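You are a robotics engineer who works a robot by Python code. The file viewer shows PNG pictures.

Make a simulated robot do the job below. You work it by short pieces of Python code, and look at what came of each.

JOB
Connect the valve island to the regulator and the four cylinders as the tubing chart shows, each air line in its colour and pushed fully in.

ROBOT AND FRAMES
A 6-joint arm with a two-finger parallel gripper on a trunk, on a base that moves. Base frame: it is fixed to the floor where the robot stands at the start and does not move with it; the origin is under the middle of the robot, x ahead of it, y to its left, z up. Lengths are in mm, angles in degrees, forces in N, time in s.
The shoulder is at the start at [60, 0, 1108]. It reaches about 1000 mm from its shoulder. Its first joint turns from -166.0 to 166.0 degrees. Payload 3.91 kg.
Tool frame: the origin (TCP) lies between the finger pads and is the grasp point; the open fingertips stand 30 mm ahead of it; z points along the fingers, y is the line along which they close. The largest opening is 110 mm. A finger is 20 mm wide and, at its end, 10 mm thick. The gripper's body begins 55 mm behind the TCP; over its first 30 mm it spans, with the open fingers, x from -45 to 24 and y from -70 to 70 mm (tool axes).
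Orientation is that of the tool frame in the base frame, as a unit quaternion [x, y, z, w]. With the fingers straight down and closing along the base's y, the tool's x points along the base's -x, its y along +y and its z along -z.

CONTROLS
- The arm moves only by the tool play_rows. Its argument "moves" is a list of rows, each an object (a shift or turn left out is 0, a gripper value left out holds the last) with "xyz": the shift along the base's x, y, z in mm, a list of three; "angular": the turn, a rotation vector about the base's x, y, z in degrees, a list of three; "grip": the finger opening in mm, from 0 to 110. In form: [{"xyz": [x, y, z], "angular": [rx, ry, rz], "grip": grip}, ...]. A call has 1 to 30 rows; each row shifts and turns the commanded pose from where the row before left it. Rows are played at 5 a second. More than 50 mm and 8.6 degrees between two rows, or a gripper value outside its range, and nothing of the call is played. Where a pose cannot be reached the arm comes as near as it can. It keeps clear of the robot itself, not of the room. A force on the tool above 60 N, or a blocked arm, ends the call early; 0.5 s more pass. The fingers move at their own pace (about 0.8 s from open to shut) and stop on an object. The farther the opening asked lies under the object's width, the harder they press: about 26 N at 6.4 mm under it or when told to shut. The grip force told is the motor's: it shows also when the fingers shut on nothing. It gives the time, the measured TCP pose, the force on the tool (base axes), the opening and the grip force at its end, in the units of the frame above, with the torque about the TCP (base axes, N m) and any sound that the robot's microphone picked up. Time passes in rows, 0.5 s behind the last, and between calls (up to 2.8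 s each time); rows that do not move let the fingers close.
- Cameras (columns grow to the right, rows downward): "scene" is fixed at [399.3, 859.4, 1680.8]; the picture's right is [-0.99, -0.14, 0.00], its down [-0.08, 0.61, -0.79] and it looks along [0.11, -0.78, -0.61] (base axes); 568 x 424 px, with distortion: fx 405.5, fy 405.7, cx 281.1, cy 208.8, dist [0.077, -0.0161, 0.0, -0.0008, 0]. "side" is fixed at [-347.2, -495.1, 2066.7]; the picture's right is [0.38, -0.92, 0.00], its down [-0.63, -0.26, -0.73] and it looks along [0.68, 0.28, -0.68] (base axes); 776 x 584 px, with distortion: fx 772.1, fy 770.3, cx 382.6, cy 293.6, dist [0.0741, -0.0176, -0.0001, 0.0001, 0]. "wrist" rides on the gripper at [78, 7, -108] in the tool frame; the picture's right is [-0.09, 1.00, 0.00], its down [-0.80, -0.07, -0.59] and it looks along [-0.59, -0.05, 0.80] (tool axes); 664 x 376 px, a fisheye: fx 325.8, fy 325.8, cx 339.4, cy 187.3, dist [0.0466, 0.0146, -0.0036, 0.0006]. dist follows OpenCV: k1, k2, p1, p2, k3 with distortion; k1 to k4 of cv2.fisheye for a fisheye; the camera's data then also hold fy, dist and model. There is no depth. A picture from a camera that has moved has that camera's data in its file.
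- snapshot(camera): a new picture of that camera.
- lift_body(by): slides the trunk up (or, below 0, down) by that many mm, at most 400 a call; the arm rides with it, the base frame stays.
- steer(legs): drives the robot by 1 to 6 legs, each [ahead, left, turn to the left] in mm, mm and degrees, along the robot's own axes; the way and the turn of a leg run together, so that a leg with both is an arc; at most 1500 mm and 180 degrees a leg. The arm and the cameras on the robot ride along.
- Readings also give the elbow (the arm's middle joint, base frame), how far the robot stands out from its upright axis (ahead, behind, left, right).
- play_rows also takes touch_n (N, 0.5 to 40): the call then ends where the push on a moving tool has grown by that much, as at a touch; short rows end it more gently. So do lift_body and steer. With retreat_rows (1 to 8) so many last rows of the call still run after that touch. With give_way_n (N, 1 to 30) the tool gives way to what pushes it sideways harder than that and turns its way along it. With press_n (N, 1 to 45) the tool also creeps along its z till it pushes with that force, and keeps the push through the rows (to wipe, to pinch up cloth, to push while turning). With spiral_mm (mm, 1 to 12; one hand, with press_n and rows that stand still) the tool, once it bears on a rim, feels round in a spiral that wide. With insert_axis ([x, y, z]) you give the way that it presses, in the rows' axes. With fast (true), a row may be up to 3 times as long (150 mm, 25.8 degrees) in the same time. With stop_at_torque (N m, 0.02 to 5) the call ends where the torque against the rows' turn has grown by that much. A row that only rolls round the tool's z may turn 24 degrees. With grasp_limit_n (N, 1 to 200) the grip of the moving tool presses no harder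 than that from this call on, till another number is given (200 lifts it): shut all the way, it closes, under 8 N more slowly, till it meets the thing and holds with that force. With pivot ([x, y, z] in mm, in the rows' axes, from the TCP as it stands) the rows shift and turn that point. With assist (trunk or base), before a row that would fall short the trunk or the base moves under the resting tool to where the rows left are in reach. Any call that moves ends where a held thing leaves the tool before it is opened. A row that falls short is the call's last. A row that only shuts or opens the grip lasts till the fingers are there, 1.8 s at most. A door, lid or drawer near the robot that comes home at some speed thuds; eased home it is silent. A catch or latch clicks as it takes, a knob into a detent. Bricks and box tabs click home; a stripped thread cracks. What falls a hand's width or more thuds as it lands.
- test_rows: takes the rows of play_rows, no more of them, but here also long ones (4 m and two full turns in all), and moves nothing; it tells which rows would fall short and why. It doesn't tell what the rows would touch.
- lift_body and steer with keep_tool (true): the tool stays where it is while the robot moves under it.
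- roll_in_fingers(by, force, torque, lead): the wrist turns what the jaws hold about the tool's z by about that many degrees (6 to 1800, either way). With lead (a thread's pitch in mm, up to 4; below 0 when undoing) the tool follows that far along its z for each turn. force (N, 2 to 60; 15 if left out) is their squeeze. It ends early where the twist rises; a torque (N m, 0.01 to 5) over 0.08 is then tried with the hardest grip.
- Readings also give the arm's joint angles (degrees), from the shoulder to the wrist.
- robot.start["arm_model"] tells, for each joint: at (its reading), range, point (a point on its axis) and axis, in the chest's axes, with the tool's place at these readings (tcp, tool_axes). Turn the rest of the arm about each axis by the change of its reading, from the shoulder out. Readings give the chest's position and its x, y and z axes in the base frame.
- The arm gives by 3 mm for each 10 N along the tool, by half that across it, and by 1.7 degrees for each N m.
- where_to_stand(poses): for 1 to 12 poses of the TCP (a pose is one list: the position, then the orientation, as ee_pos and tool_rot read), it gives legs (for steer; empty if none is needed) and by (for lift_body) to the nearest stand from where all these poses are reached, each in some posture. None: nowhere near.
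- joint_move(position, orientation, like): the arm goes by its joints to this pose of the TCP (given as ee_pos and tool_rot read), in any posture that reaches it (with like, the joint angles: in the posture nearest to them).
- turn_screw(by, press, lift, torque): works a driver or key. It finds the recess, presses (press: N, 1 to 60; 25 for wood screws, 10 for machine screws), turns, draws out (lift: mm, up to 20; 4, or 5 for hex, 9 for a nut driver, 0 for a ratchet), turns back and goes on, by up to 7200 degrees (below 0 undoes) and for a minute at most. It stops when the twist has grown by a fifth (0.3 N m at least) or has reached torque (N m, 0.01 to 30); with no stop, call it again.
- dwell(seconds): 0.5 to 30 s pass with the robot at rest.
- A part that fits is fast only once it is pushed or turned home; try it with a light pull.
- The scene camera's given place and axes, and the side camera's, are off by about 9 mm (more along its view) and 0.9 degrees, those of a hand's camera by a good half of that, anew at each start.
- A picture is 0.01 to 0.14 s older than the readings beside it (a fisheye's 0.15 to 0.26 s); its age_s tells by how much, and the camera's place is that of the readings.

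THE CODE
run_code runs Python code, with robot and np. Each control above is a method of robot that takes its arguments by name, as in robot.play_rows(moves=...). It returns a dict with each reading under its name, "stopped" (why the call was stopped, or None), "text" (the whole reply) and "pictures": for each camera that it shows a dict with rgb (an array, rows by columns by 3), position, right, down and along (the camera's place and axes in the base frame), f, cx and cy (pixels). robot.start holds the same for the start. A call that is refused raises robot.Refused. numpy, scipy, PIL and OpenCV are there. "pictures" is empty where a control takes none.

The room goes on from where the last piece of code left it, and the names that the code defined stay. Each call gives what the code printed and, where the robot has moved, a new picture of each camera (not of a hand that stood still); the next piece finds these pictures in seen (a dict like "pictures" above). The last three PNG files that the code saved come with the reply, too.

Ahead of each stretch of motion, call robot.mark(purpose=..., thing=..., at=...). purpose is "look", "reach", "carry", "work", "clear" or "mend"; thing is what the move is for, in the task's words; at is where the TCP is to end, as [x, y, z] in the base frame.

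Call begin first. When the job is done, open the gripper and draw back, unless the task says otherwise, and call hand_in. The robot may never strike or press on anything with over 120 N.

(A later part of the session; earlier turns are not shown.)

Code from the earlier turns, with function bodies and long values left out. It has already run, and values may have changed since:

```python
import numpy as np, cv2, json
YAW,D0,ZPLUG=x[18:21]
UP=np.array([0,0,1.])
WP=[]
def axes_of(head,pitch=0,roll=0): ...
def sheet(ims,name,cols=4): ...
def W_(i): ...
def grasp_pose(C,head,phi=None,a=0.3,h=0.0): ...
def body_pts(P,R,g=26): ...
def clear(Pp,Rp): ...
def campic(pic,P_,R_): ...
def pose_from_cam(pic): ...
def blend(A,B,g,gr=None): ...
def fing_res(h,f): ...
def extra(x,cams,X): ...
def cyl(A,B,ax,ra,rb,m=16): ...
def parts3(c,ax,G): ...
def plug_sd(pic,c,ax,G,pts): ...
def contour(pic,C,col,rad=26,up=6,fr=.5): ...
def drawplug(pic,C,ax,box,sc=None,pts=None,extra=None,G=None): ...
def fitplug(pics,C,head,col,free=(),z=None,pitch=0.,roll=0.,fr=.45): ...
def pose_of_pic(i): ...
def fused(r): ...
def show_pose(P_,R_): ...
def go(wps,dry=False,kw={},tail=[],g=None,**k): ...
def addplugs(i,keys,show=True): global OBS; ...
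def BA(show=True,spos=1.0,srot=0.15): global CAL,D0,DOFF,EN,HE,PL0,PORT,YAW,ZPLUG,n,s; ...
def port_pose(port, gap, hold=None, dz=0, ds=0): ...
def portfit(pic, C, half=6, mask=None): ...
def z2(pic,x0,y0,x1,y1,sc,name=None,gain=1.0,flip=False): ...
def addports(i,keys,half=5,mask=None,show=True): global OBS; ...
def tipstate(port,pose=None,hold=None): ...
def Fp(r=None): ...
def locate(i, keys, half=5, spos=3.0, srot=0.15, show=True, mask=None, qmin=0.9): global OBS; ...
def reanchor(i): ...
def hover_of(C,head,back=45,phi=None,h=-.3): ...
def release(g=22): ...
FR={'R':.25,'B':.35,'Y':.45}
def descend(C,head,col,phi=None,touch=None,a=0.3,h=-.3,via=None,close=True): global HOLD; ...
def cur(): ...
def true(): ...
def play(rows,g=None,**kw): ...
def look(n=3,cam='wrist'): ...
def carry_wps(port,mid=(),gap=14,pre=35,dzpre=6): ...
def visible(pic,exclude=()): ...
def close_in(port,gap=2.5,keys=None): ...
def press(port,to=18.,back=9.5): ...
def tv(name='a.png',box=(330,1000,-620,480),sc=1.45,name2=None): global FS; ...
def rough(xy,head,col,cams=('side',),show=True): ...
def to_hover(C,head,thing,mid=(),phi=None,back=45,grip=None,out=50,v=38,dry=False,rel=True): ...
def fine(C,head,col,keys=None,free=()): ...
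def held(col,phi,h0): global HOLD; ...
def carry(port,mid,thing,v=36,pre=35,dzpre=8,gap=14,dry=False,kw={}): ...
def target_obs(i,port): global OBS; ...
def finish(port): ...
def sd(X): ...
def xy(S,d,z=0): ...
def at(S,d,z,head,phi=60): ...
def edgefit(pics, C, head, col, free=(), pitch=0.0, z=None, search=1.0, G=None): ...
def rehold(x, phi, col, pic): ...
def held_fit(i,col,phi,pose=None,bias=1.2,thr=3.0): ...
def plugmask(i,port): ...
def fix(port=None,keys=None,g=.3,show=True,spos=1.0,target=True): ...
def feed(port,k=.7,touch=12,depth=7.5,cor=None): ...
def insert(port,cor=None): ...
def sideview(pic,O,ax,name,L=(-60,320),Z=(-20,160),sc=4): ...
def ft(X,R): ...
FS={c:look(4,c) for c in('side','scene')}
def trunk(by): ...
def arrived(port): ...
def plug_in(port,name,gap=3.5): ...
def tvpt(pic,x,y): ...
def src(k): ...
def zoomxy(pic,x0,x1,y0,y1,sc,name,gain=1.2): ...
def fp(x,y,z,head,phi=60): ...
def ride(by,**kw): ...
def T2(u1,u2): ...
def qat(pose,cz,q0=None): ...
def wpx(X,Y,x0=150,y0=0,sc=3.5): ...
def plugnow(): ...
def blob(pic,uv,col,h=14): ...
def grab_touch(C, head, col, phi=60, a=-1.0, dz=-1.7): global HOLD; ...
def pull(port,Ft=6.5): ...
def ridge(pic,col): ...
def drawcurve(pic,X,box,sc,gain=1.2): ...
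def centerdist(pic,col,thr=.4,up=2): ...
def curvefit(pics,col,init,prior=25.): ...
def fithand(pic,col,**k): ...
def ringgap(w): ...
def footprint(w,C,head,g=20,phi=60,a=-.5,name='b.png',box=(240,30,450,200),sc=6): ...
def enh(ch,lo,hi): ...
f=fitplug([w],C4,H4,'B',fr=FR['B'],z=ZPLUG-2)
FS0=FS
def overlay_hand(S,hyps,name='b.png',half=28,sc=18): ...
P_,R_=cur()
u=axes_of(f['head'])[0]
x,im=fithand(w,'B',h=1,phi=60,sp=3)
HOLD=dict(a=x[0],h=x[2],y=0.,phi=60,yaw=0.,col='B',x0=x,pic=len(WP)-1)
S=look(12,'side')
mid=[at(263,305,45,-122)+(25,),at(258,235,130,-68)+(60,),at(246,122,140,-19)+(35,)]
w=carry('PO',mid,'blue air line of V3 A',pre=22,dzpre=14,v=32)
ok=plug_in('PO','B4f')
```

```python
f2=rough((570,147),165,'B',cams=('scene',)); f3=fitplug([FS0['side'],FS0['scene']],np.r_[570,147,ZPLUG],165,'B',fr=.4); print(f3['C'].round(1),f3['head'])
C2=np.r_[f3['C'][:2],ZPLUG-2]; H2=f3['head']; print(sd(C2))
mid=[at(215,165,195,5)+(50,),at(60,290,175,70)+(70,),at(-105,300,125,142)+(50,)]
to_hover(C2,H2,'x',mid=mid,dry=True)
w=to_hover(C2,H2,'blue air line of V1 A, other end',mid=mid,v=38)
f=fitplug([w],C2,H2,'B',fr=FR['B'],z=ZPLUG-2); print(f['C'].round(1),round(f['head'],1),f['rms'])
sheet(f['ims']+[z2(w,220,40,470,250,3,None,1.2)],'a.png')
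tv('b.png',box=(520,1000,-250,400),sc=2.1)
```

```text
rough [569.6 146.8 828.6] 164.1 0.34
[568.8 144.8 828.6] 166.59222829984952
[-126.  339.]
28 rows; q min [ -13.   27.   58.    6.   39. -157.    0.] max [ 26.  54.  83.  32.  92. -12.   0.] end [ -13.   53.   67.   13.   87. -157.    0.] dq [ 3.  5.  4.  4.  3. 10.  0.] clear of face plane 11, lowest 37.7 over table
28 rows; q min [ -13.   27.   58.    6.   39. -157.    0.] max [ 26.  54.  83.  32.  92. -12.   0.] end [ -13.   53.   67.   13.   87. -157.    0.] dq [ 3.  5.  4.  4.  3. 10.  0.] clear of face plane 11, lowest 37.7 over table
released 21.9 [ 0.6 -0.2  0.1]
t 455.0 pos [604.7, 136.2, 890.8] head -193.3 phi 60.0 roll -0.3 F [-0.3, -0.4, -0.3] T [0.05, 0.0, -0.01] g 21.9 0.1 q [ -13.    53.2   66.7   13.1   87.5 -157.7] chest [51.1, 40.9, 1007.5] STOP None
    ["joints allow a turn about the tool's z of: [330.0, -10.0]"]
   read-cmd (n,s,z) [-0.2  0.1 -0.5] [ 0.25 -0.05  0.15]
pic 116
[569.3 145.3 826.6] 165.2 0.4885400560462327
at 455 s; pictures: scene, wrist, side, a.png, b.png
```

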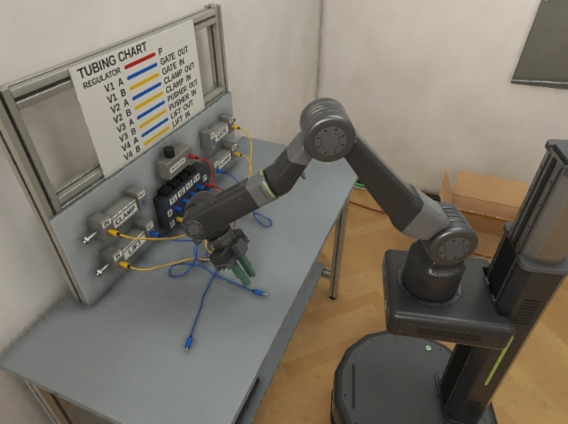

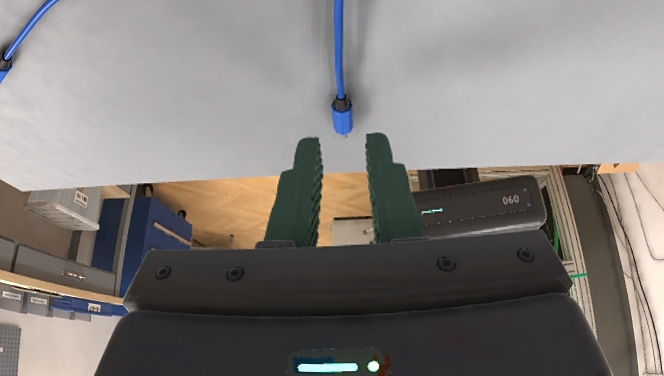

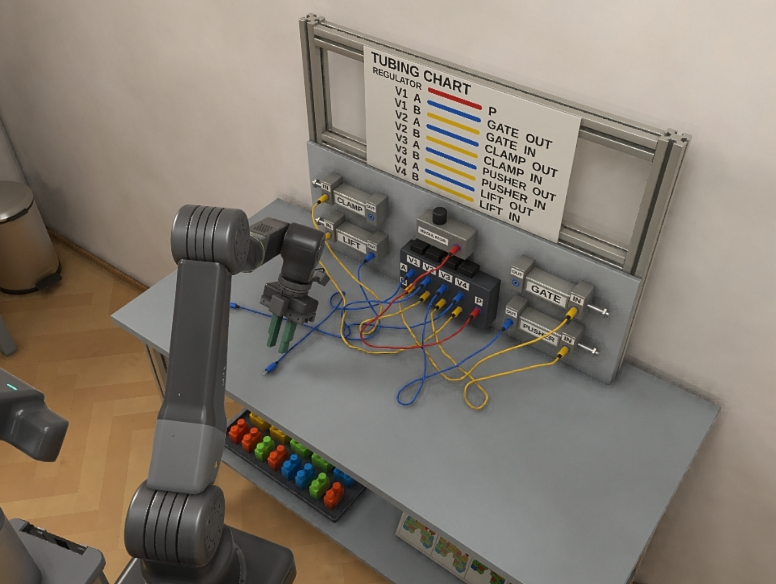

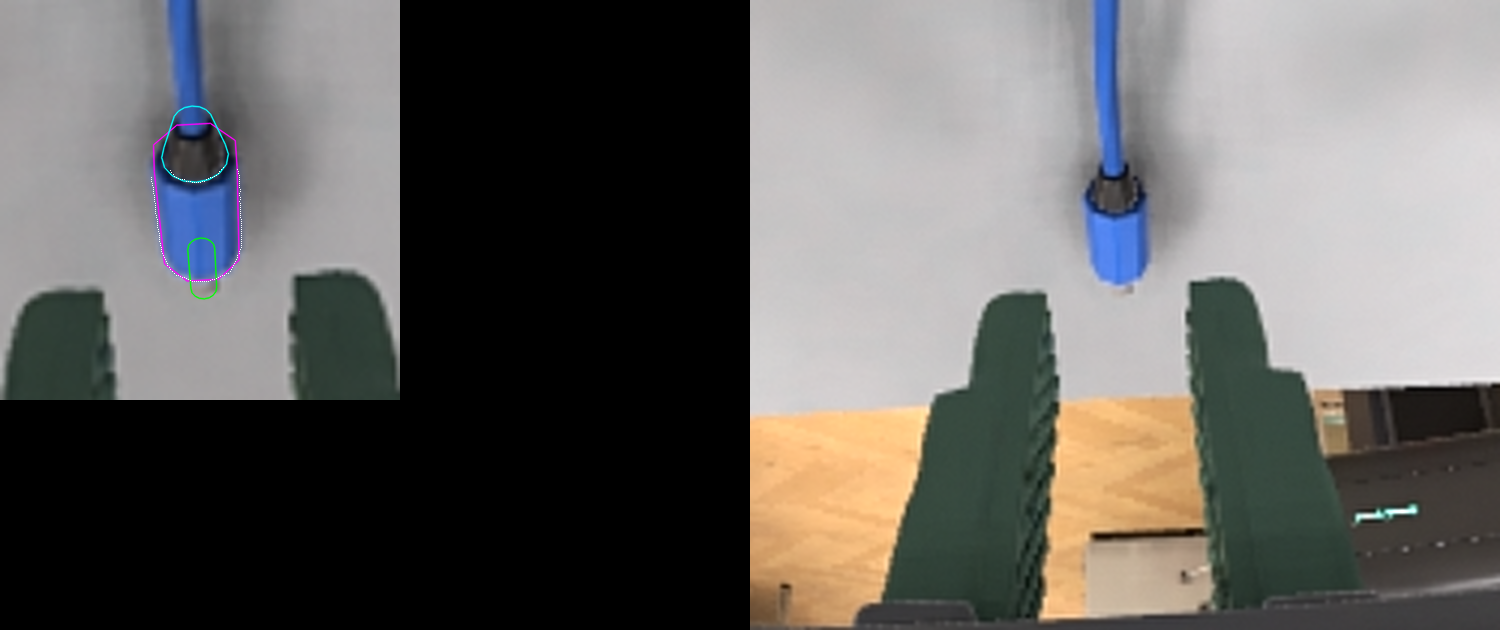

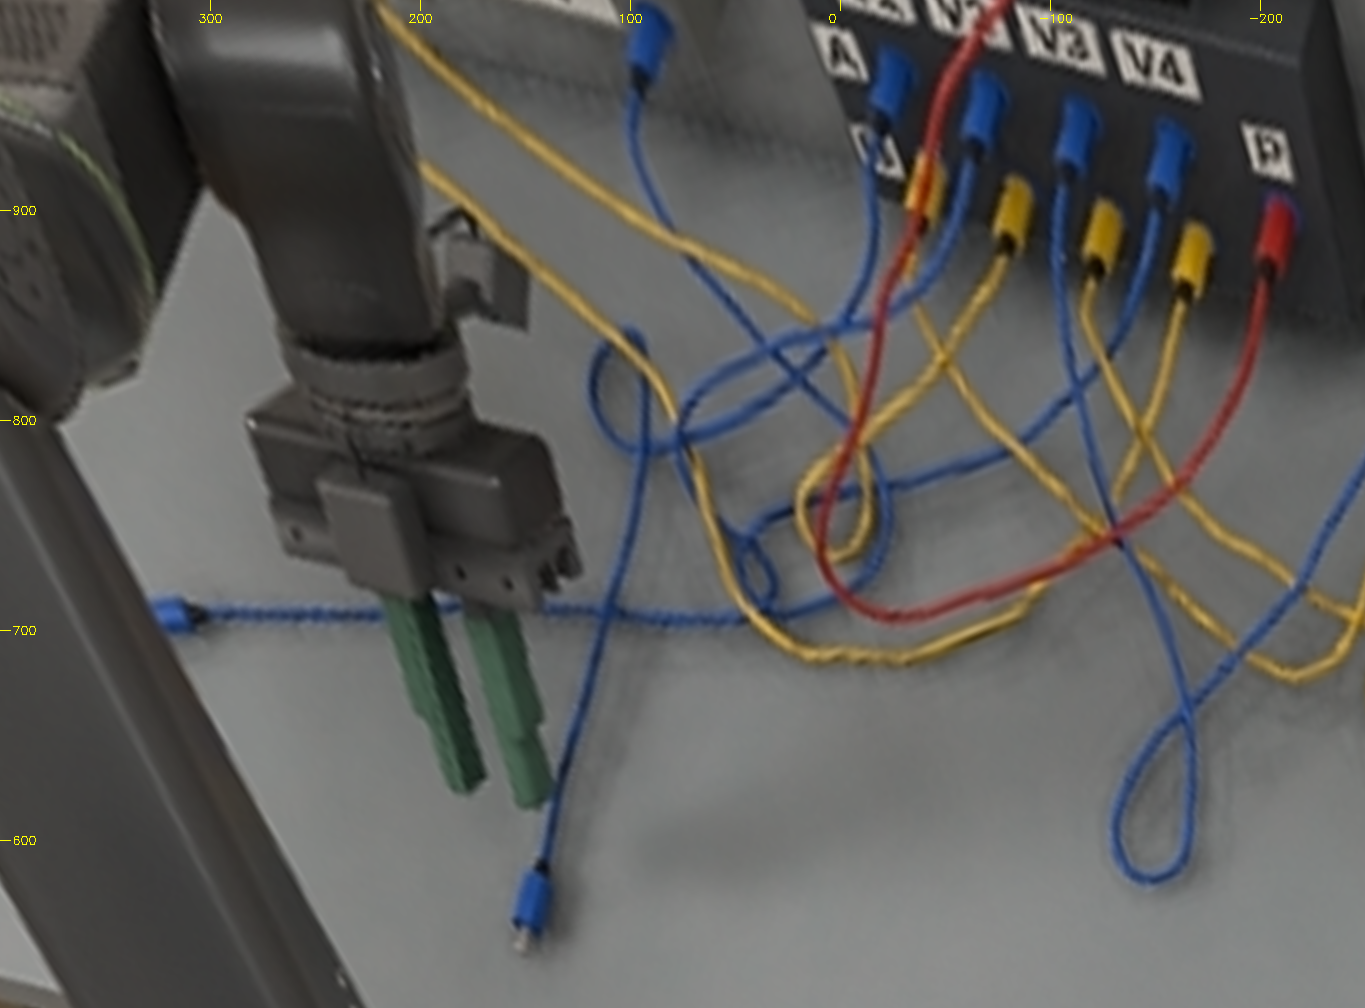

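```python
r=grab_touch(f['C'],f['head'],'B',a=-1.2); print(HOLD)
S=look(16,'side'); z2(S,318,268,418,348,13,'b.png',1.3)
```

```text
t 457.1 pos [585.7, 141.3, 851.9] head -194.7 phi 59.7 roll 0.1 F [0.5, -0.3, 0.7] T [0.01, -0.01, -0.02] g 21.9 0.1 q [ -13.6   54.9   71.1   13.9   81.3 -157.2] chest [51.0, 40.9, 1007.5] STOP None
    ["joints allow a turn about the tool's z of: [330.0, -10.0]"]
   read-cmd (n,s,z) [ 0.7 -0.3 -1.7] [0.01 0.29 0.03]
t 458.7 pos [583.5, 141.0, 851.0] head -194.7 phi 59.7 roll 0.1 F [-0.2, -0.2, 0.2] T [-0.01, 0.0, 0.02] g 21.9 0.0 q [ -13.7   55.1   71.2   14.    81.1 -157.1] chest [51.0, 40.9, 1007.5] STOP stopped in row 5: the force on the tool changed by as much as was asked; the commanded pose now lies on the row's line, as far along as the tool got
    ["joints allow a turn about the tool's z of: [330.0, -10.0]", "stopped in row 5: the force on the tool changed by as much as was asked; the commanded pose now lies on the row's line, as far along as the tool got"]
   read-cmd (n,s,z) [-1.4  0.6  0.1] [0.01 0.26 0.03]
touch at -3.6 [-0.1  0.2  0.2] True
t 459.5 pos [583.7, 140.5, 850.9] head -194.8 phi 59.7 roll -0.0 F [0.5, 0.8, 1.7] T [0.05, -0.01, 0.01] g 11.4 26.6 q [ -13.6   55.1   71.2   14.    81.1 -157.2] chest [50.9, 41.0, 1007.5] STOP None
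    ['mean force: [0.22, 0.58, 1.26]', "joints allow a turn about the tool's z of: [330.0, -10.0]"]
   read-cmd (n,s,z) [-0.8  0.9 -0.1] [ 0.12  0.2  -0.01]
pic 117
in hand: a 3.54 y -0.25 h 1.11 yaw 0.3 pitch 0.5  rms 0.60 n 122
{'a': np.float64(3.5430387922731232), 'h': np.float64(1.1132032352556431), 'y': 0.0, 'phi': 60, 'yaw': 0.0, 'col': 'B', 'x0': array([ 3.54303879, -0.24543486,  1.11320324,  0.33469931,  0.53997791]), 'pic': 117}
at 460 s; pictures: scene, wrist, side, a.png, b.png
```

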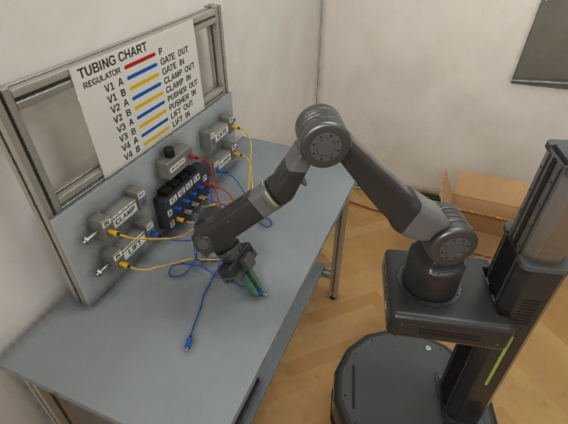

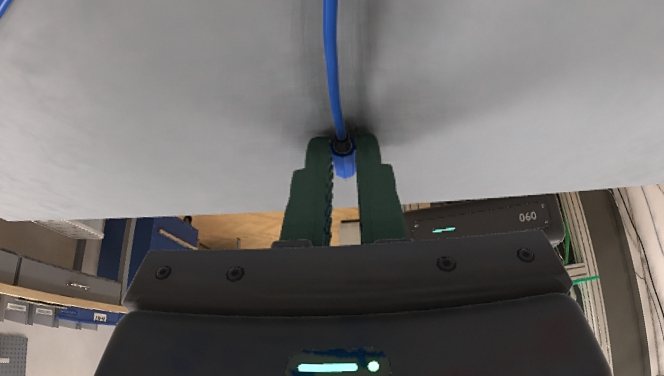

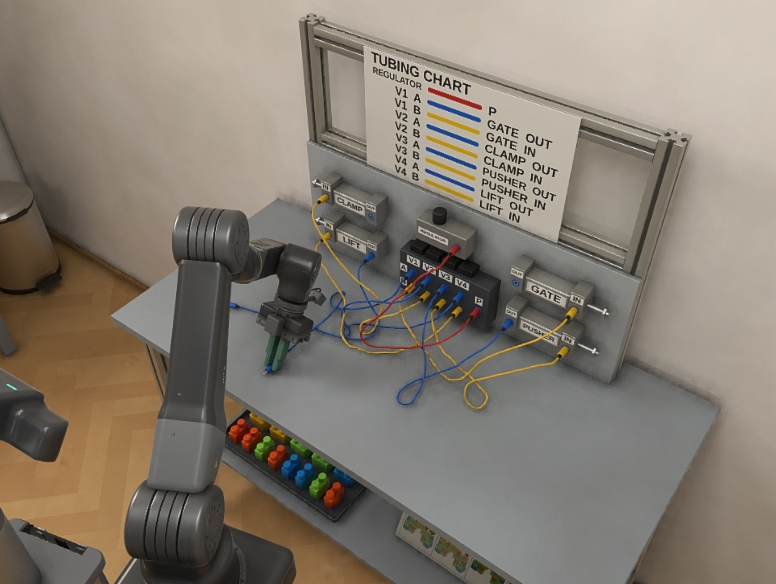

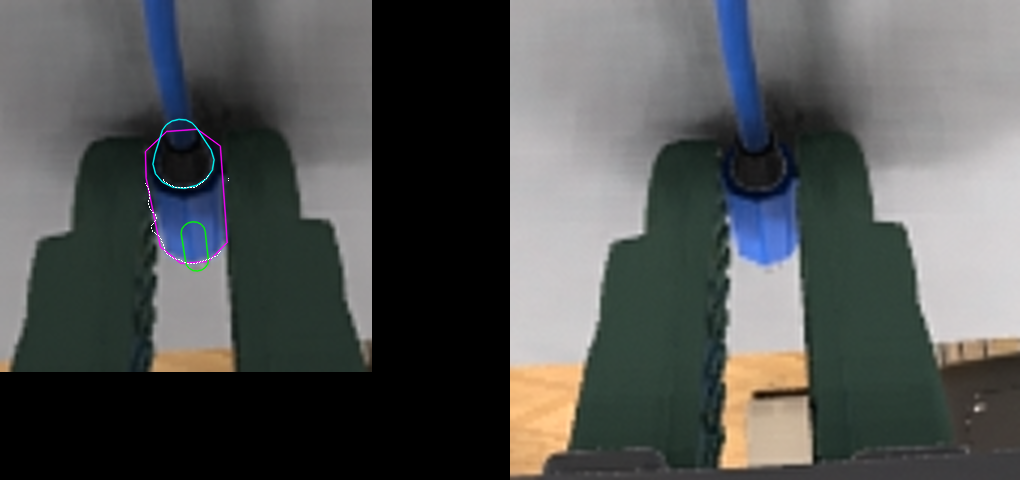

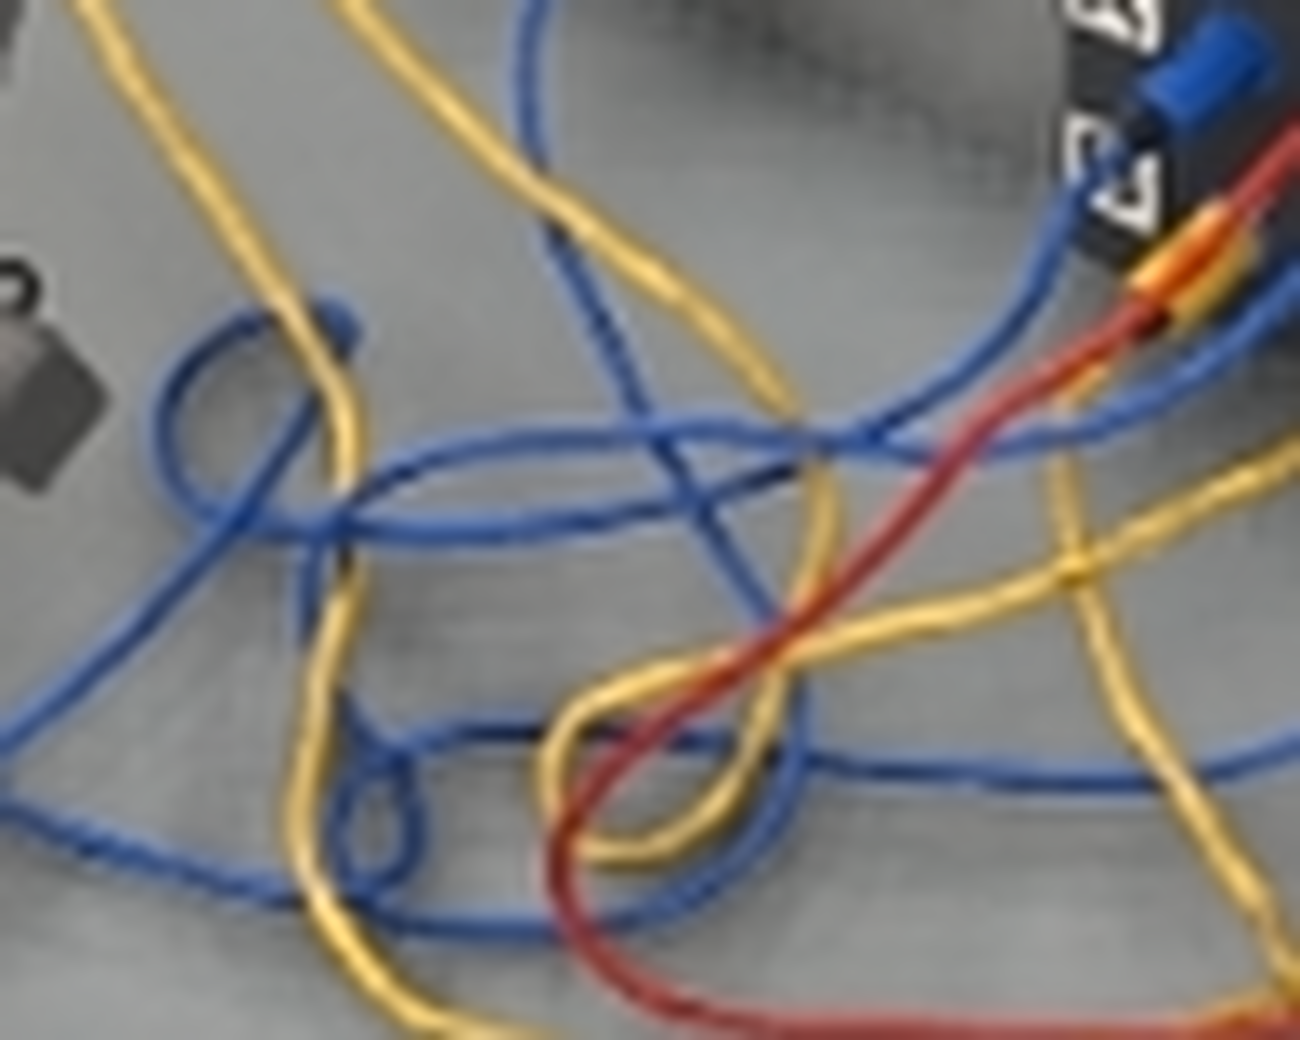

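```python
HOLD.update(a=3.2,h=1.0)
wps=[at(-123,332,45,158)+(25,),at(-85,315,170,102)+(70,),at(25,275,250,38)+(70,),at(150,200,265,-3)]
go(wps,dry=True,v=32)
robot.mark(purpose='carry',thing='blue air line of V1 A to GATE OUT',at=port_pose('GO',-12)[0].round().tolist())
r=go(wps,v=32,tail=[{},{}])
S=look(8,'side'); z2(S,290,230,510,410,6,'a.png',1.3)
Sc=look(8,'scene'); z2(Sc,130,140,300,330,7,'b.png',1.3)
```

```text
24 rows; q min [ -13.   17.   71.    9.   50. -157.    0.] max [ 17.  55.  85.  31.  85. -18.   0.] end [ 17.  20.  81.   9.  50. -18.   0.] dq [2. 3. 1. 4. 2. 8. 0.] clear of face plane 142, lowest -2.7 over table
t 465.3 pos [618.9, -157.5, 1119.3] head -2.7 phi 60.0 roll 0.1 F [-0.6, -0.4, 0.1] T [0.04, -0.01, -0.02] g 11.4 26.1 q [ 17.1  20.5  80.7   9.3  49.9 -18.4] chest [50.1, 39.2, 1009.1] STOP None
    ['mean force: [0.18, 0.1, -0.23]', "joints allow a turn about the tool's z of: [190.0, -150.0]"]
   read-cmd (n,s,z) [ 1.6  0.2 -0.3] [ 0.13 -0.02  0.31]
at 465 s; pictures: scene, wrist, side, a.png, b.png
```

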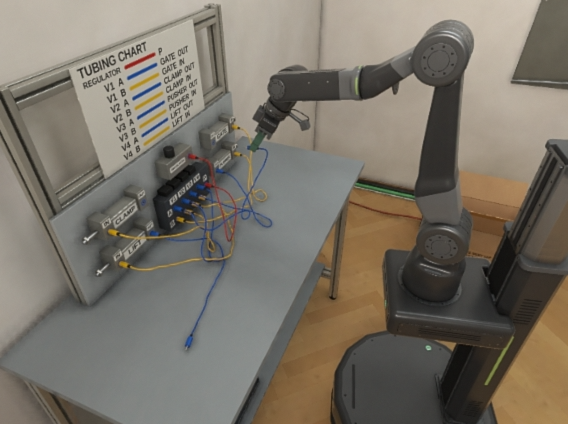

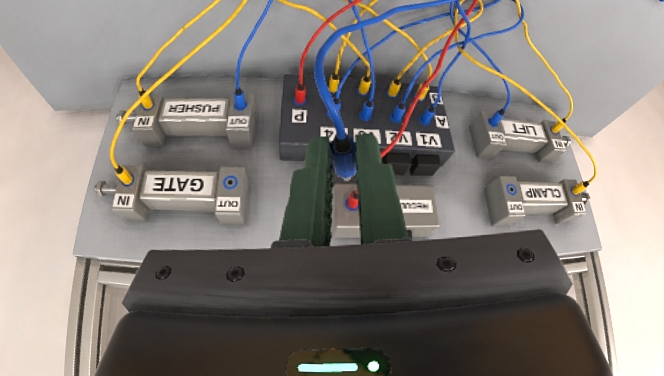

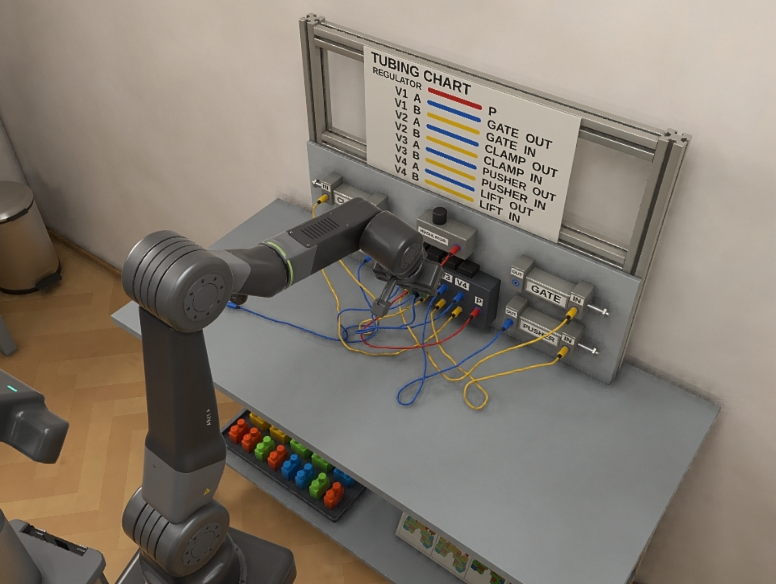

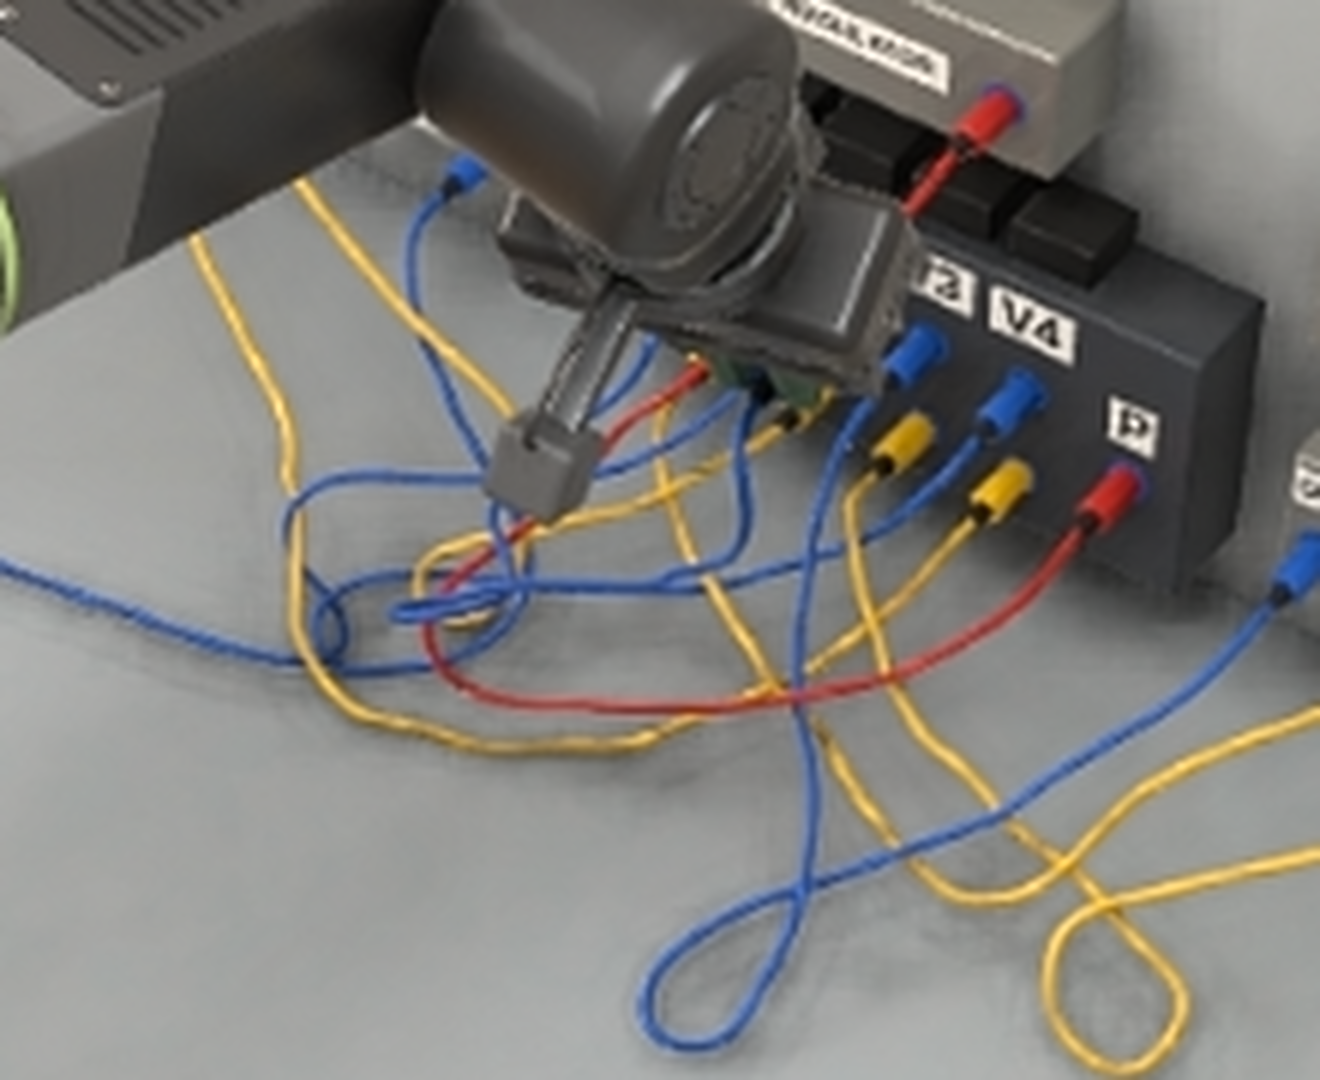

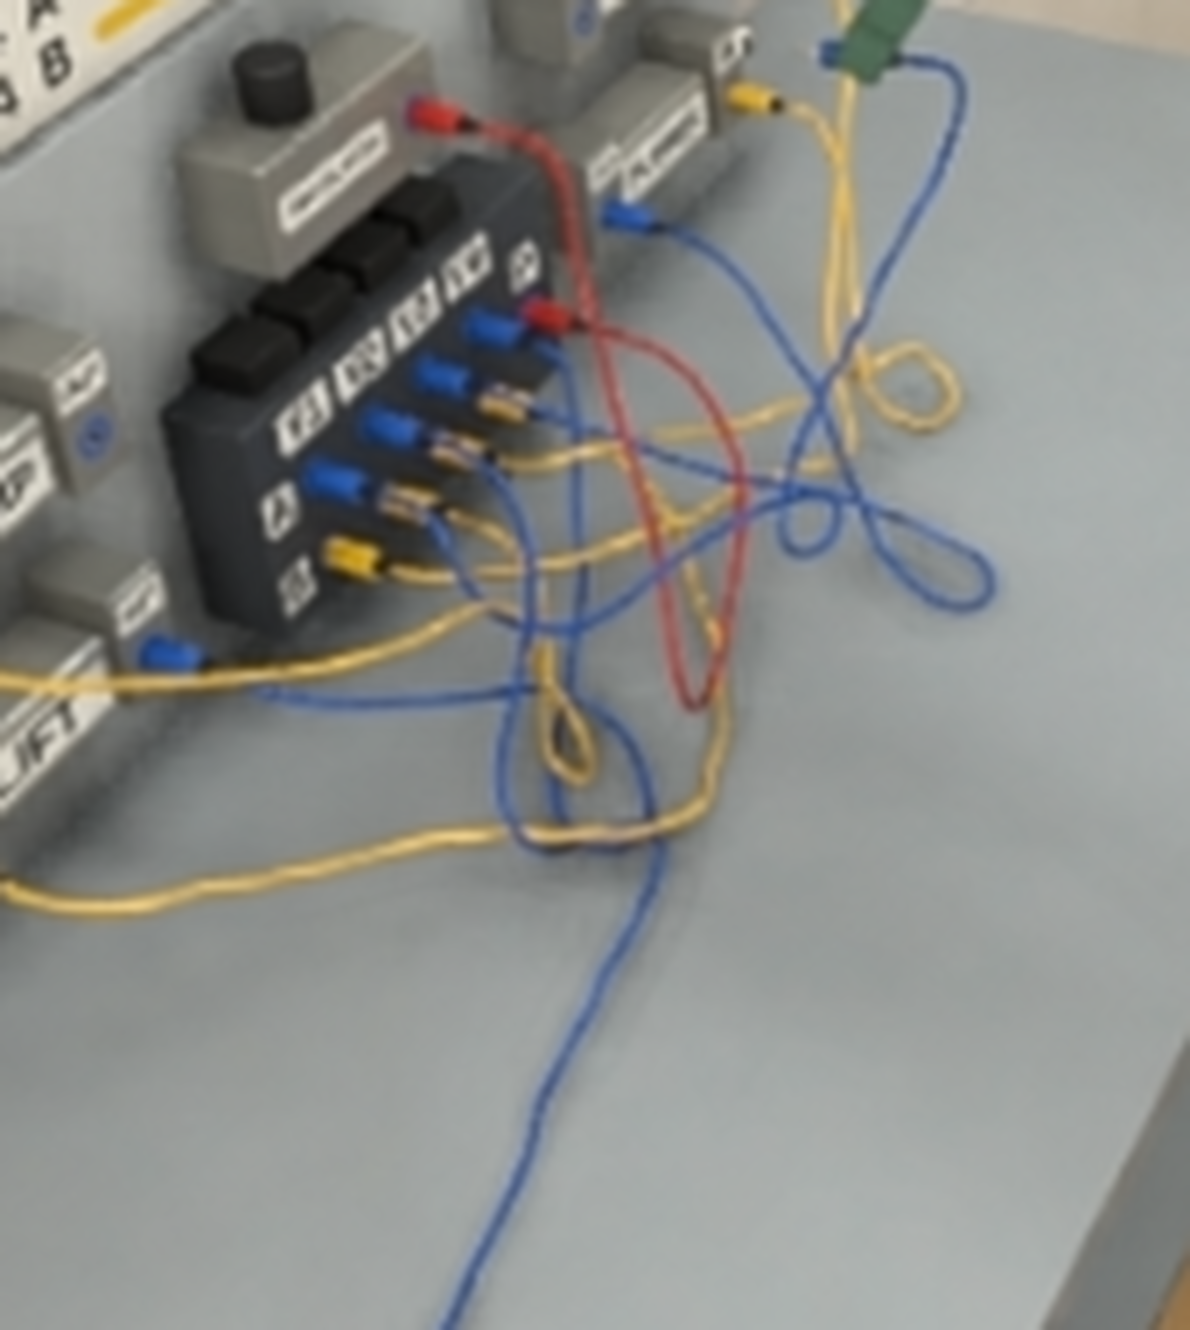

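```python
mid=[at(236,120,235,-14)+(40,)]
w=carry('GO',mid,'blue air line of V1 A',pre=22,dzpre=12,v=24)
S=look(8,'side'); z2(S,310,230,530,410,6,'b.png',1.3)
Sc=look(8,'scene'); z2(Sc,130,110,300,300,7,'c.png',1.3)
```

```text
11 rows; q min [ 17.  20.  56.   5.  48. -18.   0.] max [ 24.  45.  81.   9.  50. -11.   0.] end [ 23.  45.  56.   5.  50. -11.   0.] dq [1. 3. 3. 1. 0. 1. 0.] clear of face plane 33, lowest 195.1 over table
t 468.0 pos [746.2, -288.4, 1048.6] head -15.1 phi 60.2 roll -0.0 F [0.1, -0.2, 1.1] T [0.02, -0.02, -0.02] g 11.5 26.0 q [ 23.2  44.8  55.8   5.3  49.8 -10.4] chest [51.4, 38.6, 1007.5] STOP None
    ["joints allow a turn about the tool's z of: [180.0, -160.0]"]
   read-cmd (n,s,z) [-0.   0.3 -0.1] [ 0.03  0.19 -0.22]
pic 118
in hand: a 3.58 y 0.17 h 1.01 yaw 0.6 pitch 1.9  rms 0.79 n 165
  GO ds 0.59 dz -1.15 q 0.98;
  e [ 0.33 -0.44  0.74] [-0.   -0.06  0.03] rms 0.12 pos [ 746.7 -287.9 1049.5] head -15.0 phi 60.1 roll -0.0
  tip in/right/up [-13.7  -0.2   0.7]  commanded [-13.9   0.    0.2]
  ring residual ds 0.01 dz -0.05 q 0.98
at 468 s; pictures: scene, wrist, side, a.png, b.png, c.png
```

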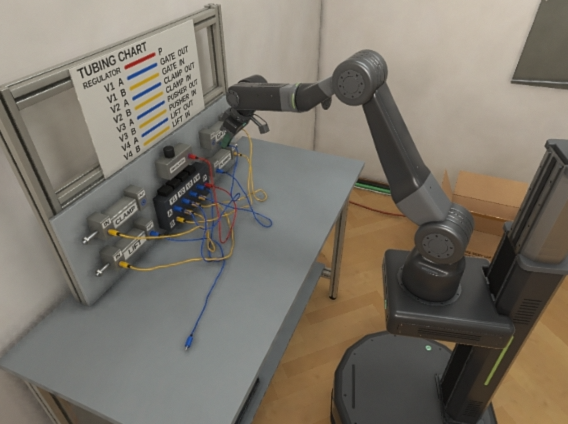

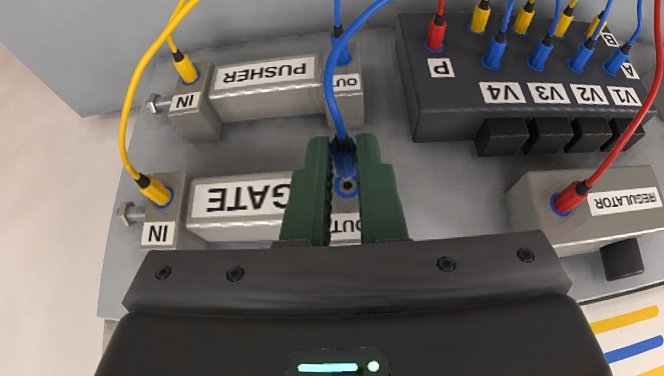

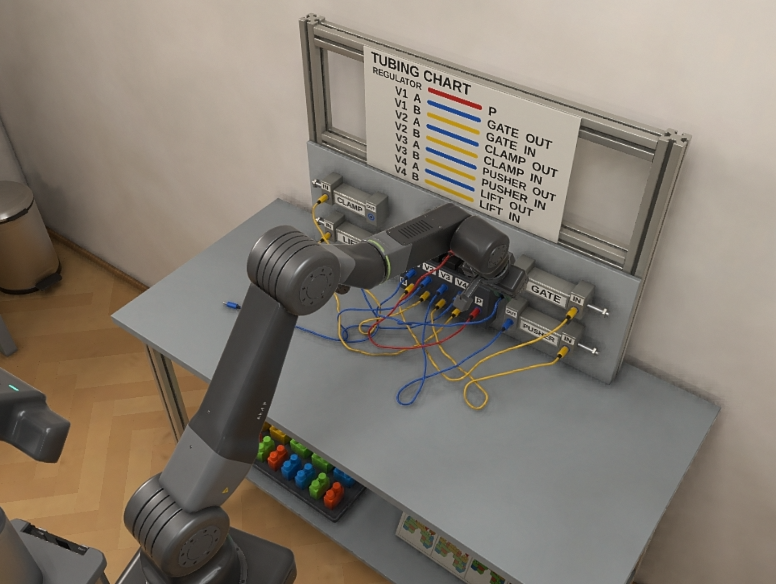

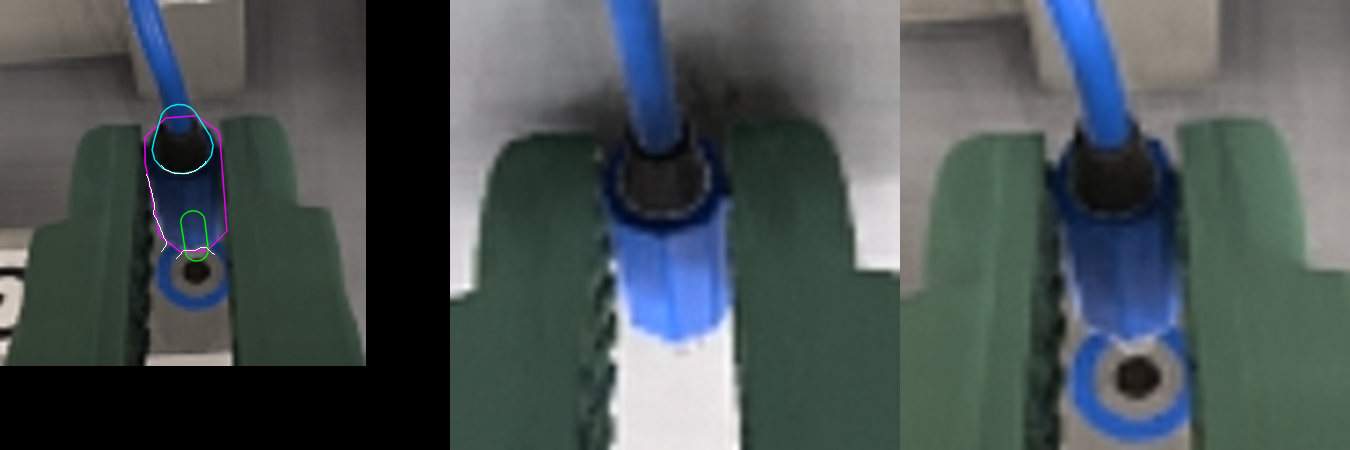

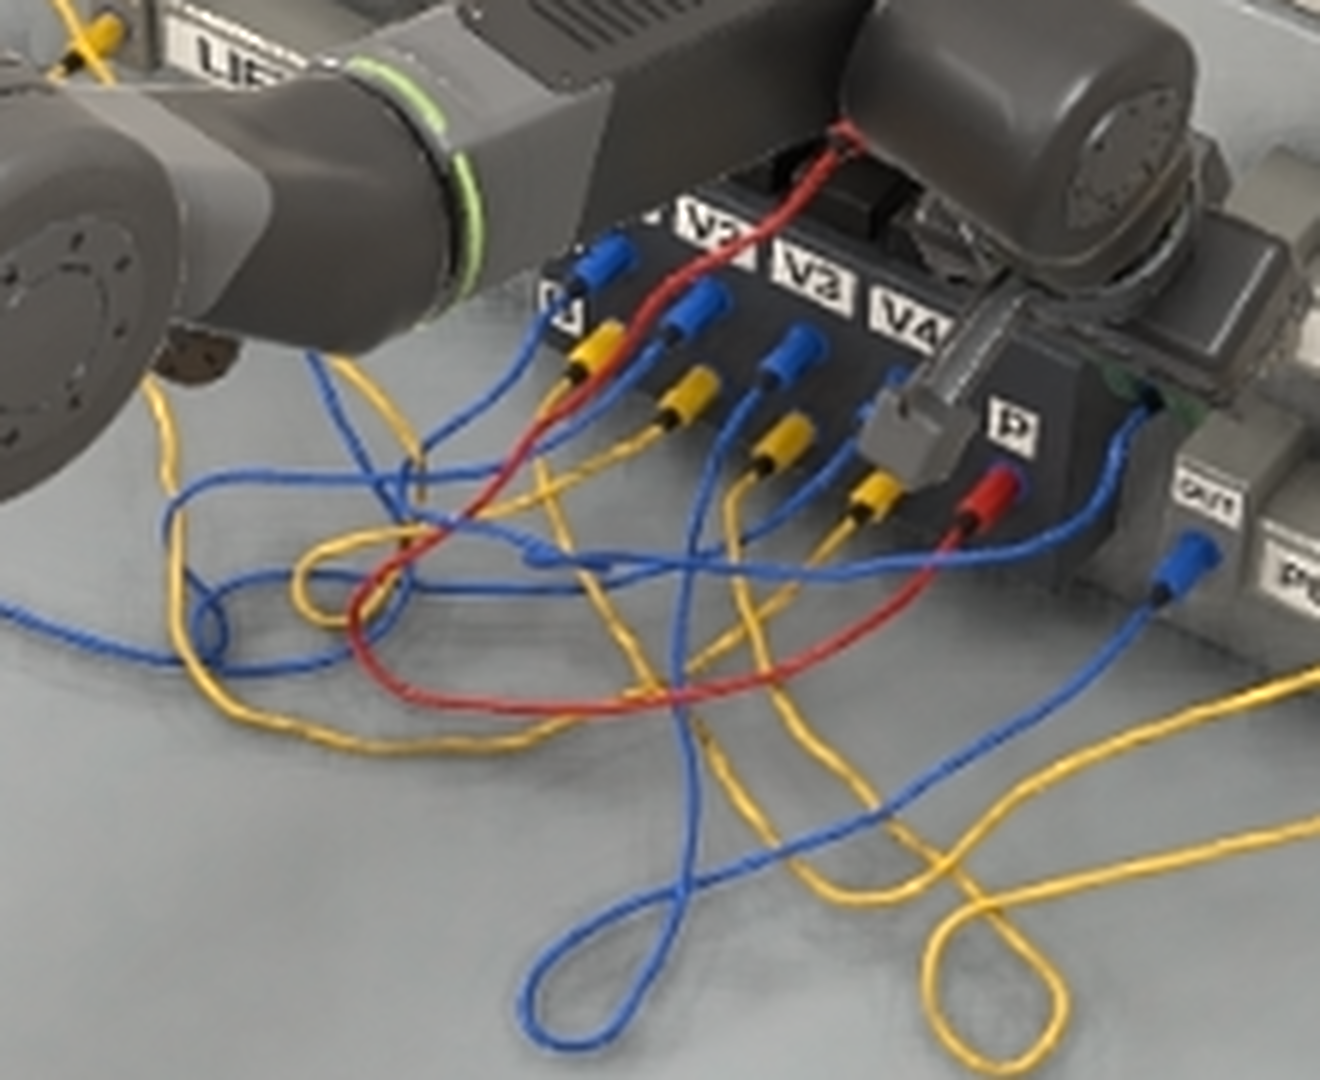

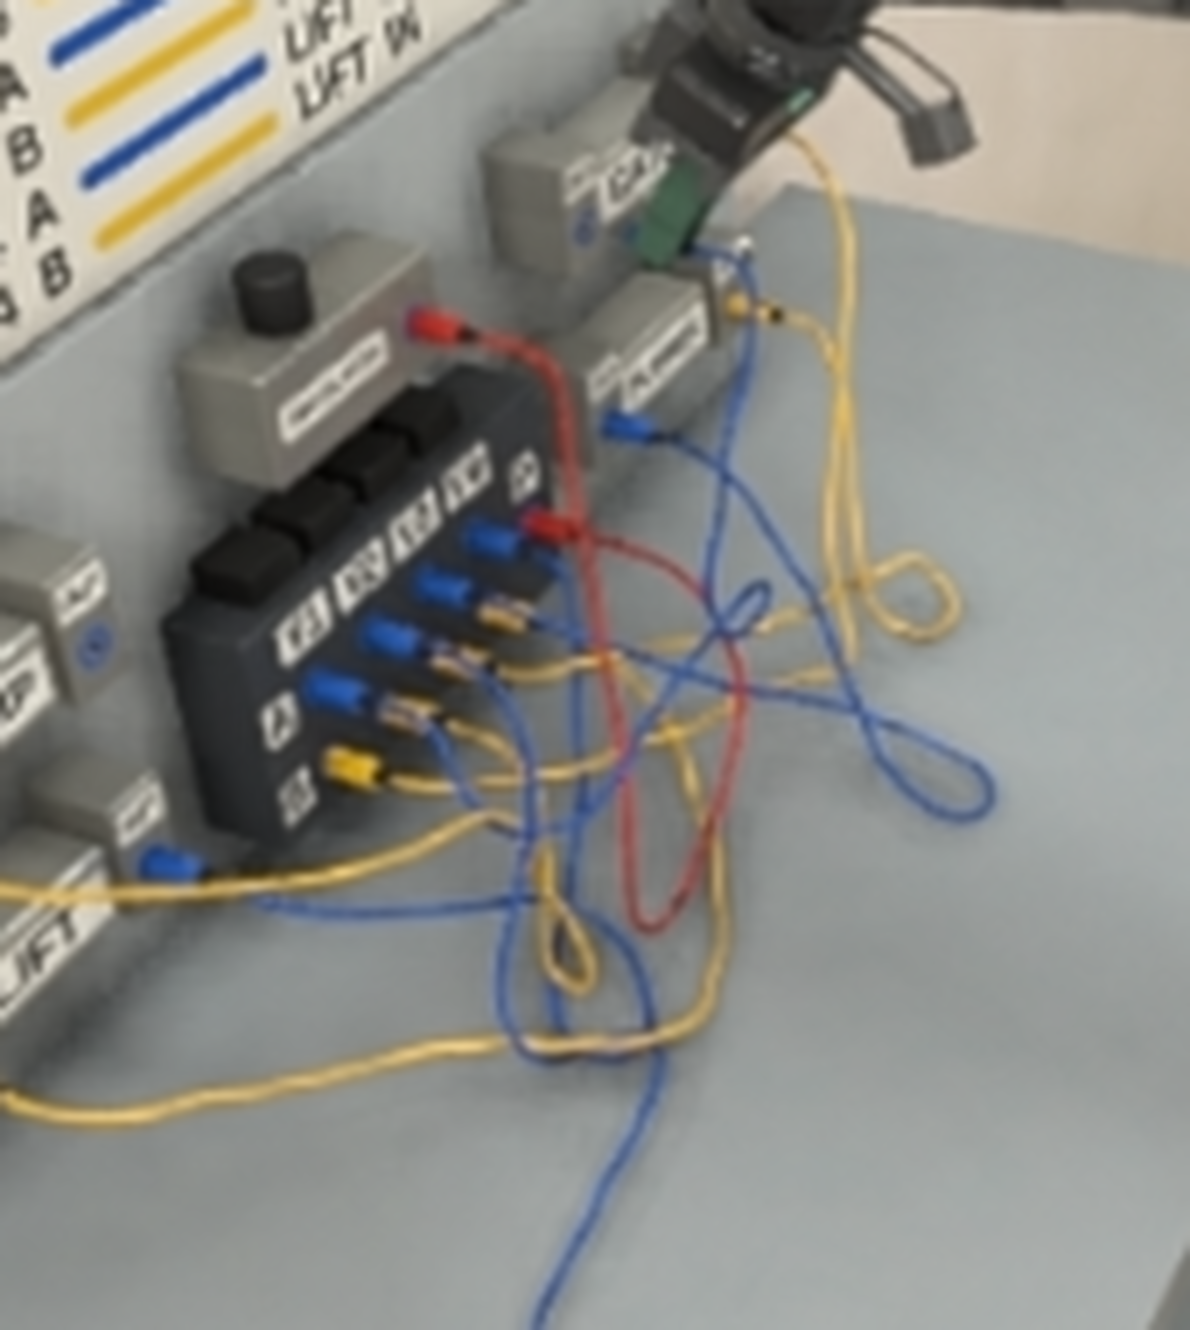

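```python
ok=plug_in('GO','B2l'); print(ok)
tv('b.png',box=(520,1000,-250,400),sc=2.1)
fb=rough((707,323),92,'B',cams=('side','scene')); print(sd(fb['C']))
```

```text
t 469.5 pos [756.5, -289.5, 1049.1] head -15.1 phi 60.2 roll -0.0 F [-0.1, 0.4, 0.5] T [0.02, -0.02, -0.01] g 11.5 26.3 q [ 23.   46.2  53.3   5.1  50.8 -10.1] chest [51.5, 38.6, 1007.5] STOP None
    ["joints allow a turn about the tool's z of: [180.0, -160.0]"]
   read-cmd (n,s,z) [-0.3 -1.3  0.4] [ 0.03  0.19 -0.22]
pic 119
  GO ds -0.12 dz -0.43 q 0.98;
  e [0.13 0.1  0.28] [-0.01 -0.02 -0.01] rms 0.04 pos [ 756.6 -289.9 1049.4] head -15.1 phi 60.1 roll -0.0
  tip in/right/up [-3.6 -0.8  0.5]  commanded [-3.6 -0.2  0. ]
  ring residual ds -0.01 dz -0.02 q 0.98
t 470.9 pos [766.5, -292.5, 1048.6] head -15.1 phi 60.7 roll 0.1 F [-4.6, 2.0, -1.9] T [0.09, 0.19, 0.02] g 11.5 26.4 q [22.9 47.7 50.6  4.9 52.5 -9.8] chest [51.2, 38.7, 1007.5] STOP None
    ["joints allow a turn about the tool's z of: [180.0, -160.0]"]
   read-cmd (n,s,z) [-0.9 -1.3  0.1] [ 0.3   0.59 -0.12]
  fed: tip [ 6.3 -0.9 -0.6] cmd [ 7.5  0.3 -0.3] F [-5.  -0.8 -1.9]
t 472.0 pos [771.0, -294.4, 1050.0] head -14.9 phi 61.2 roll 0.3 F [-15.7, 7.5, -2.1] T [0.23, 0.31, 0.05] g 11.5 26.4 q [23.  49.1 48.   5.  54.4 -9.8] chest [48.8, 38.4, 1008.1] STOP None
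    ["joints allow a turn about the tool's z of: [180.0, -160.0]", 'heard: snap']
   read-cmd (n,s,z) [-6.6 -0.6  1.5] [0.55 1.03 0.05]
  pressed: tip [11.  -0.4  0.4] cmd [18.   0.3 -0.3] F [-17.1  -3.2  -2.1] ['heard: snap']
t 473.1 pos [770.0, -295.4, 1047.0] head -14.9 phi 59.5 roll 0.0 F [8.7, -0.9, -1.8] T [-0.03, -0.16, 0.06] g 11.5 26.3 q [ 23.   47.8  50.7   5.3  51.3 -10.4] chest [52.4, 39.4, 1007.8] STOP None
    ['mean force: [8.88, -1.07, -0.52]', "joints allow a turn about the tool's z of: [180.0, -160.0]"]
   read-cmd (n,s,z) [ 3.5  0.6 -1.5] [-0.13 -0.53  0.06]
pic 120
  no port seen
  tip in/right/up [11.   0.9 -1.4]  commanded [ 7.3  0.3 -0.3]
  pulled: F [ 8.9 -1.2 -0.5] [] ring 
HOLDS
True
rough [703.9 316.8 828.6] 91.0 0.39
[-327.  253.]
at 473 s; pictures: scene, wrist, side, a.png, b.png
```

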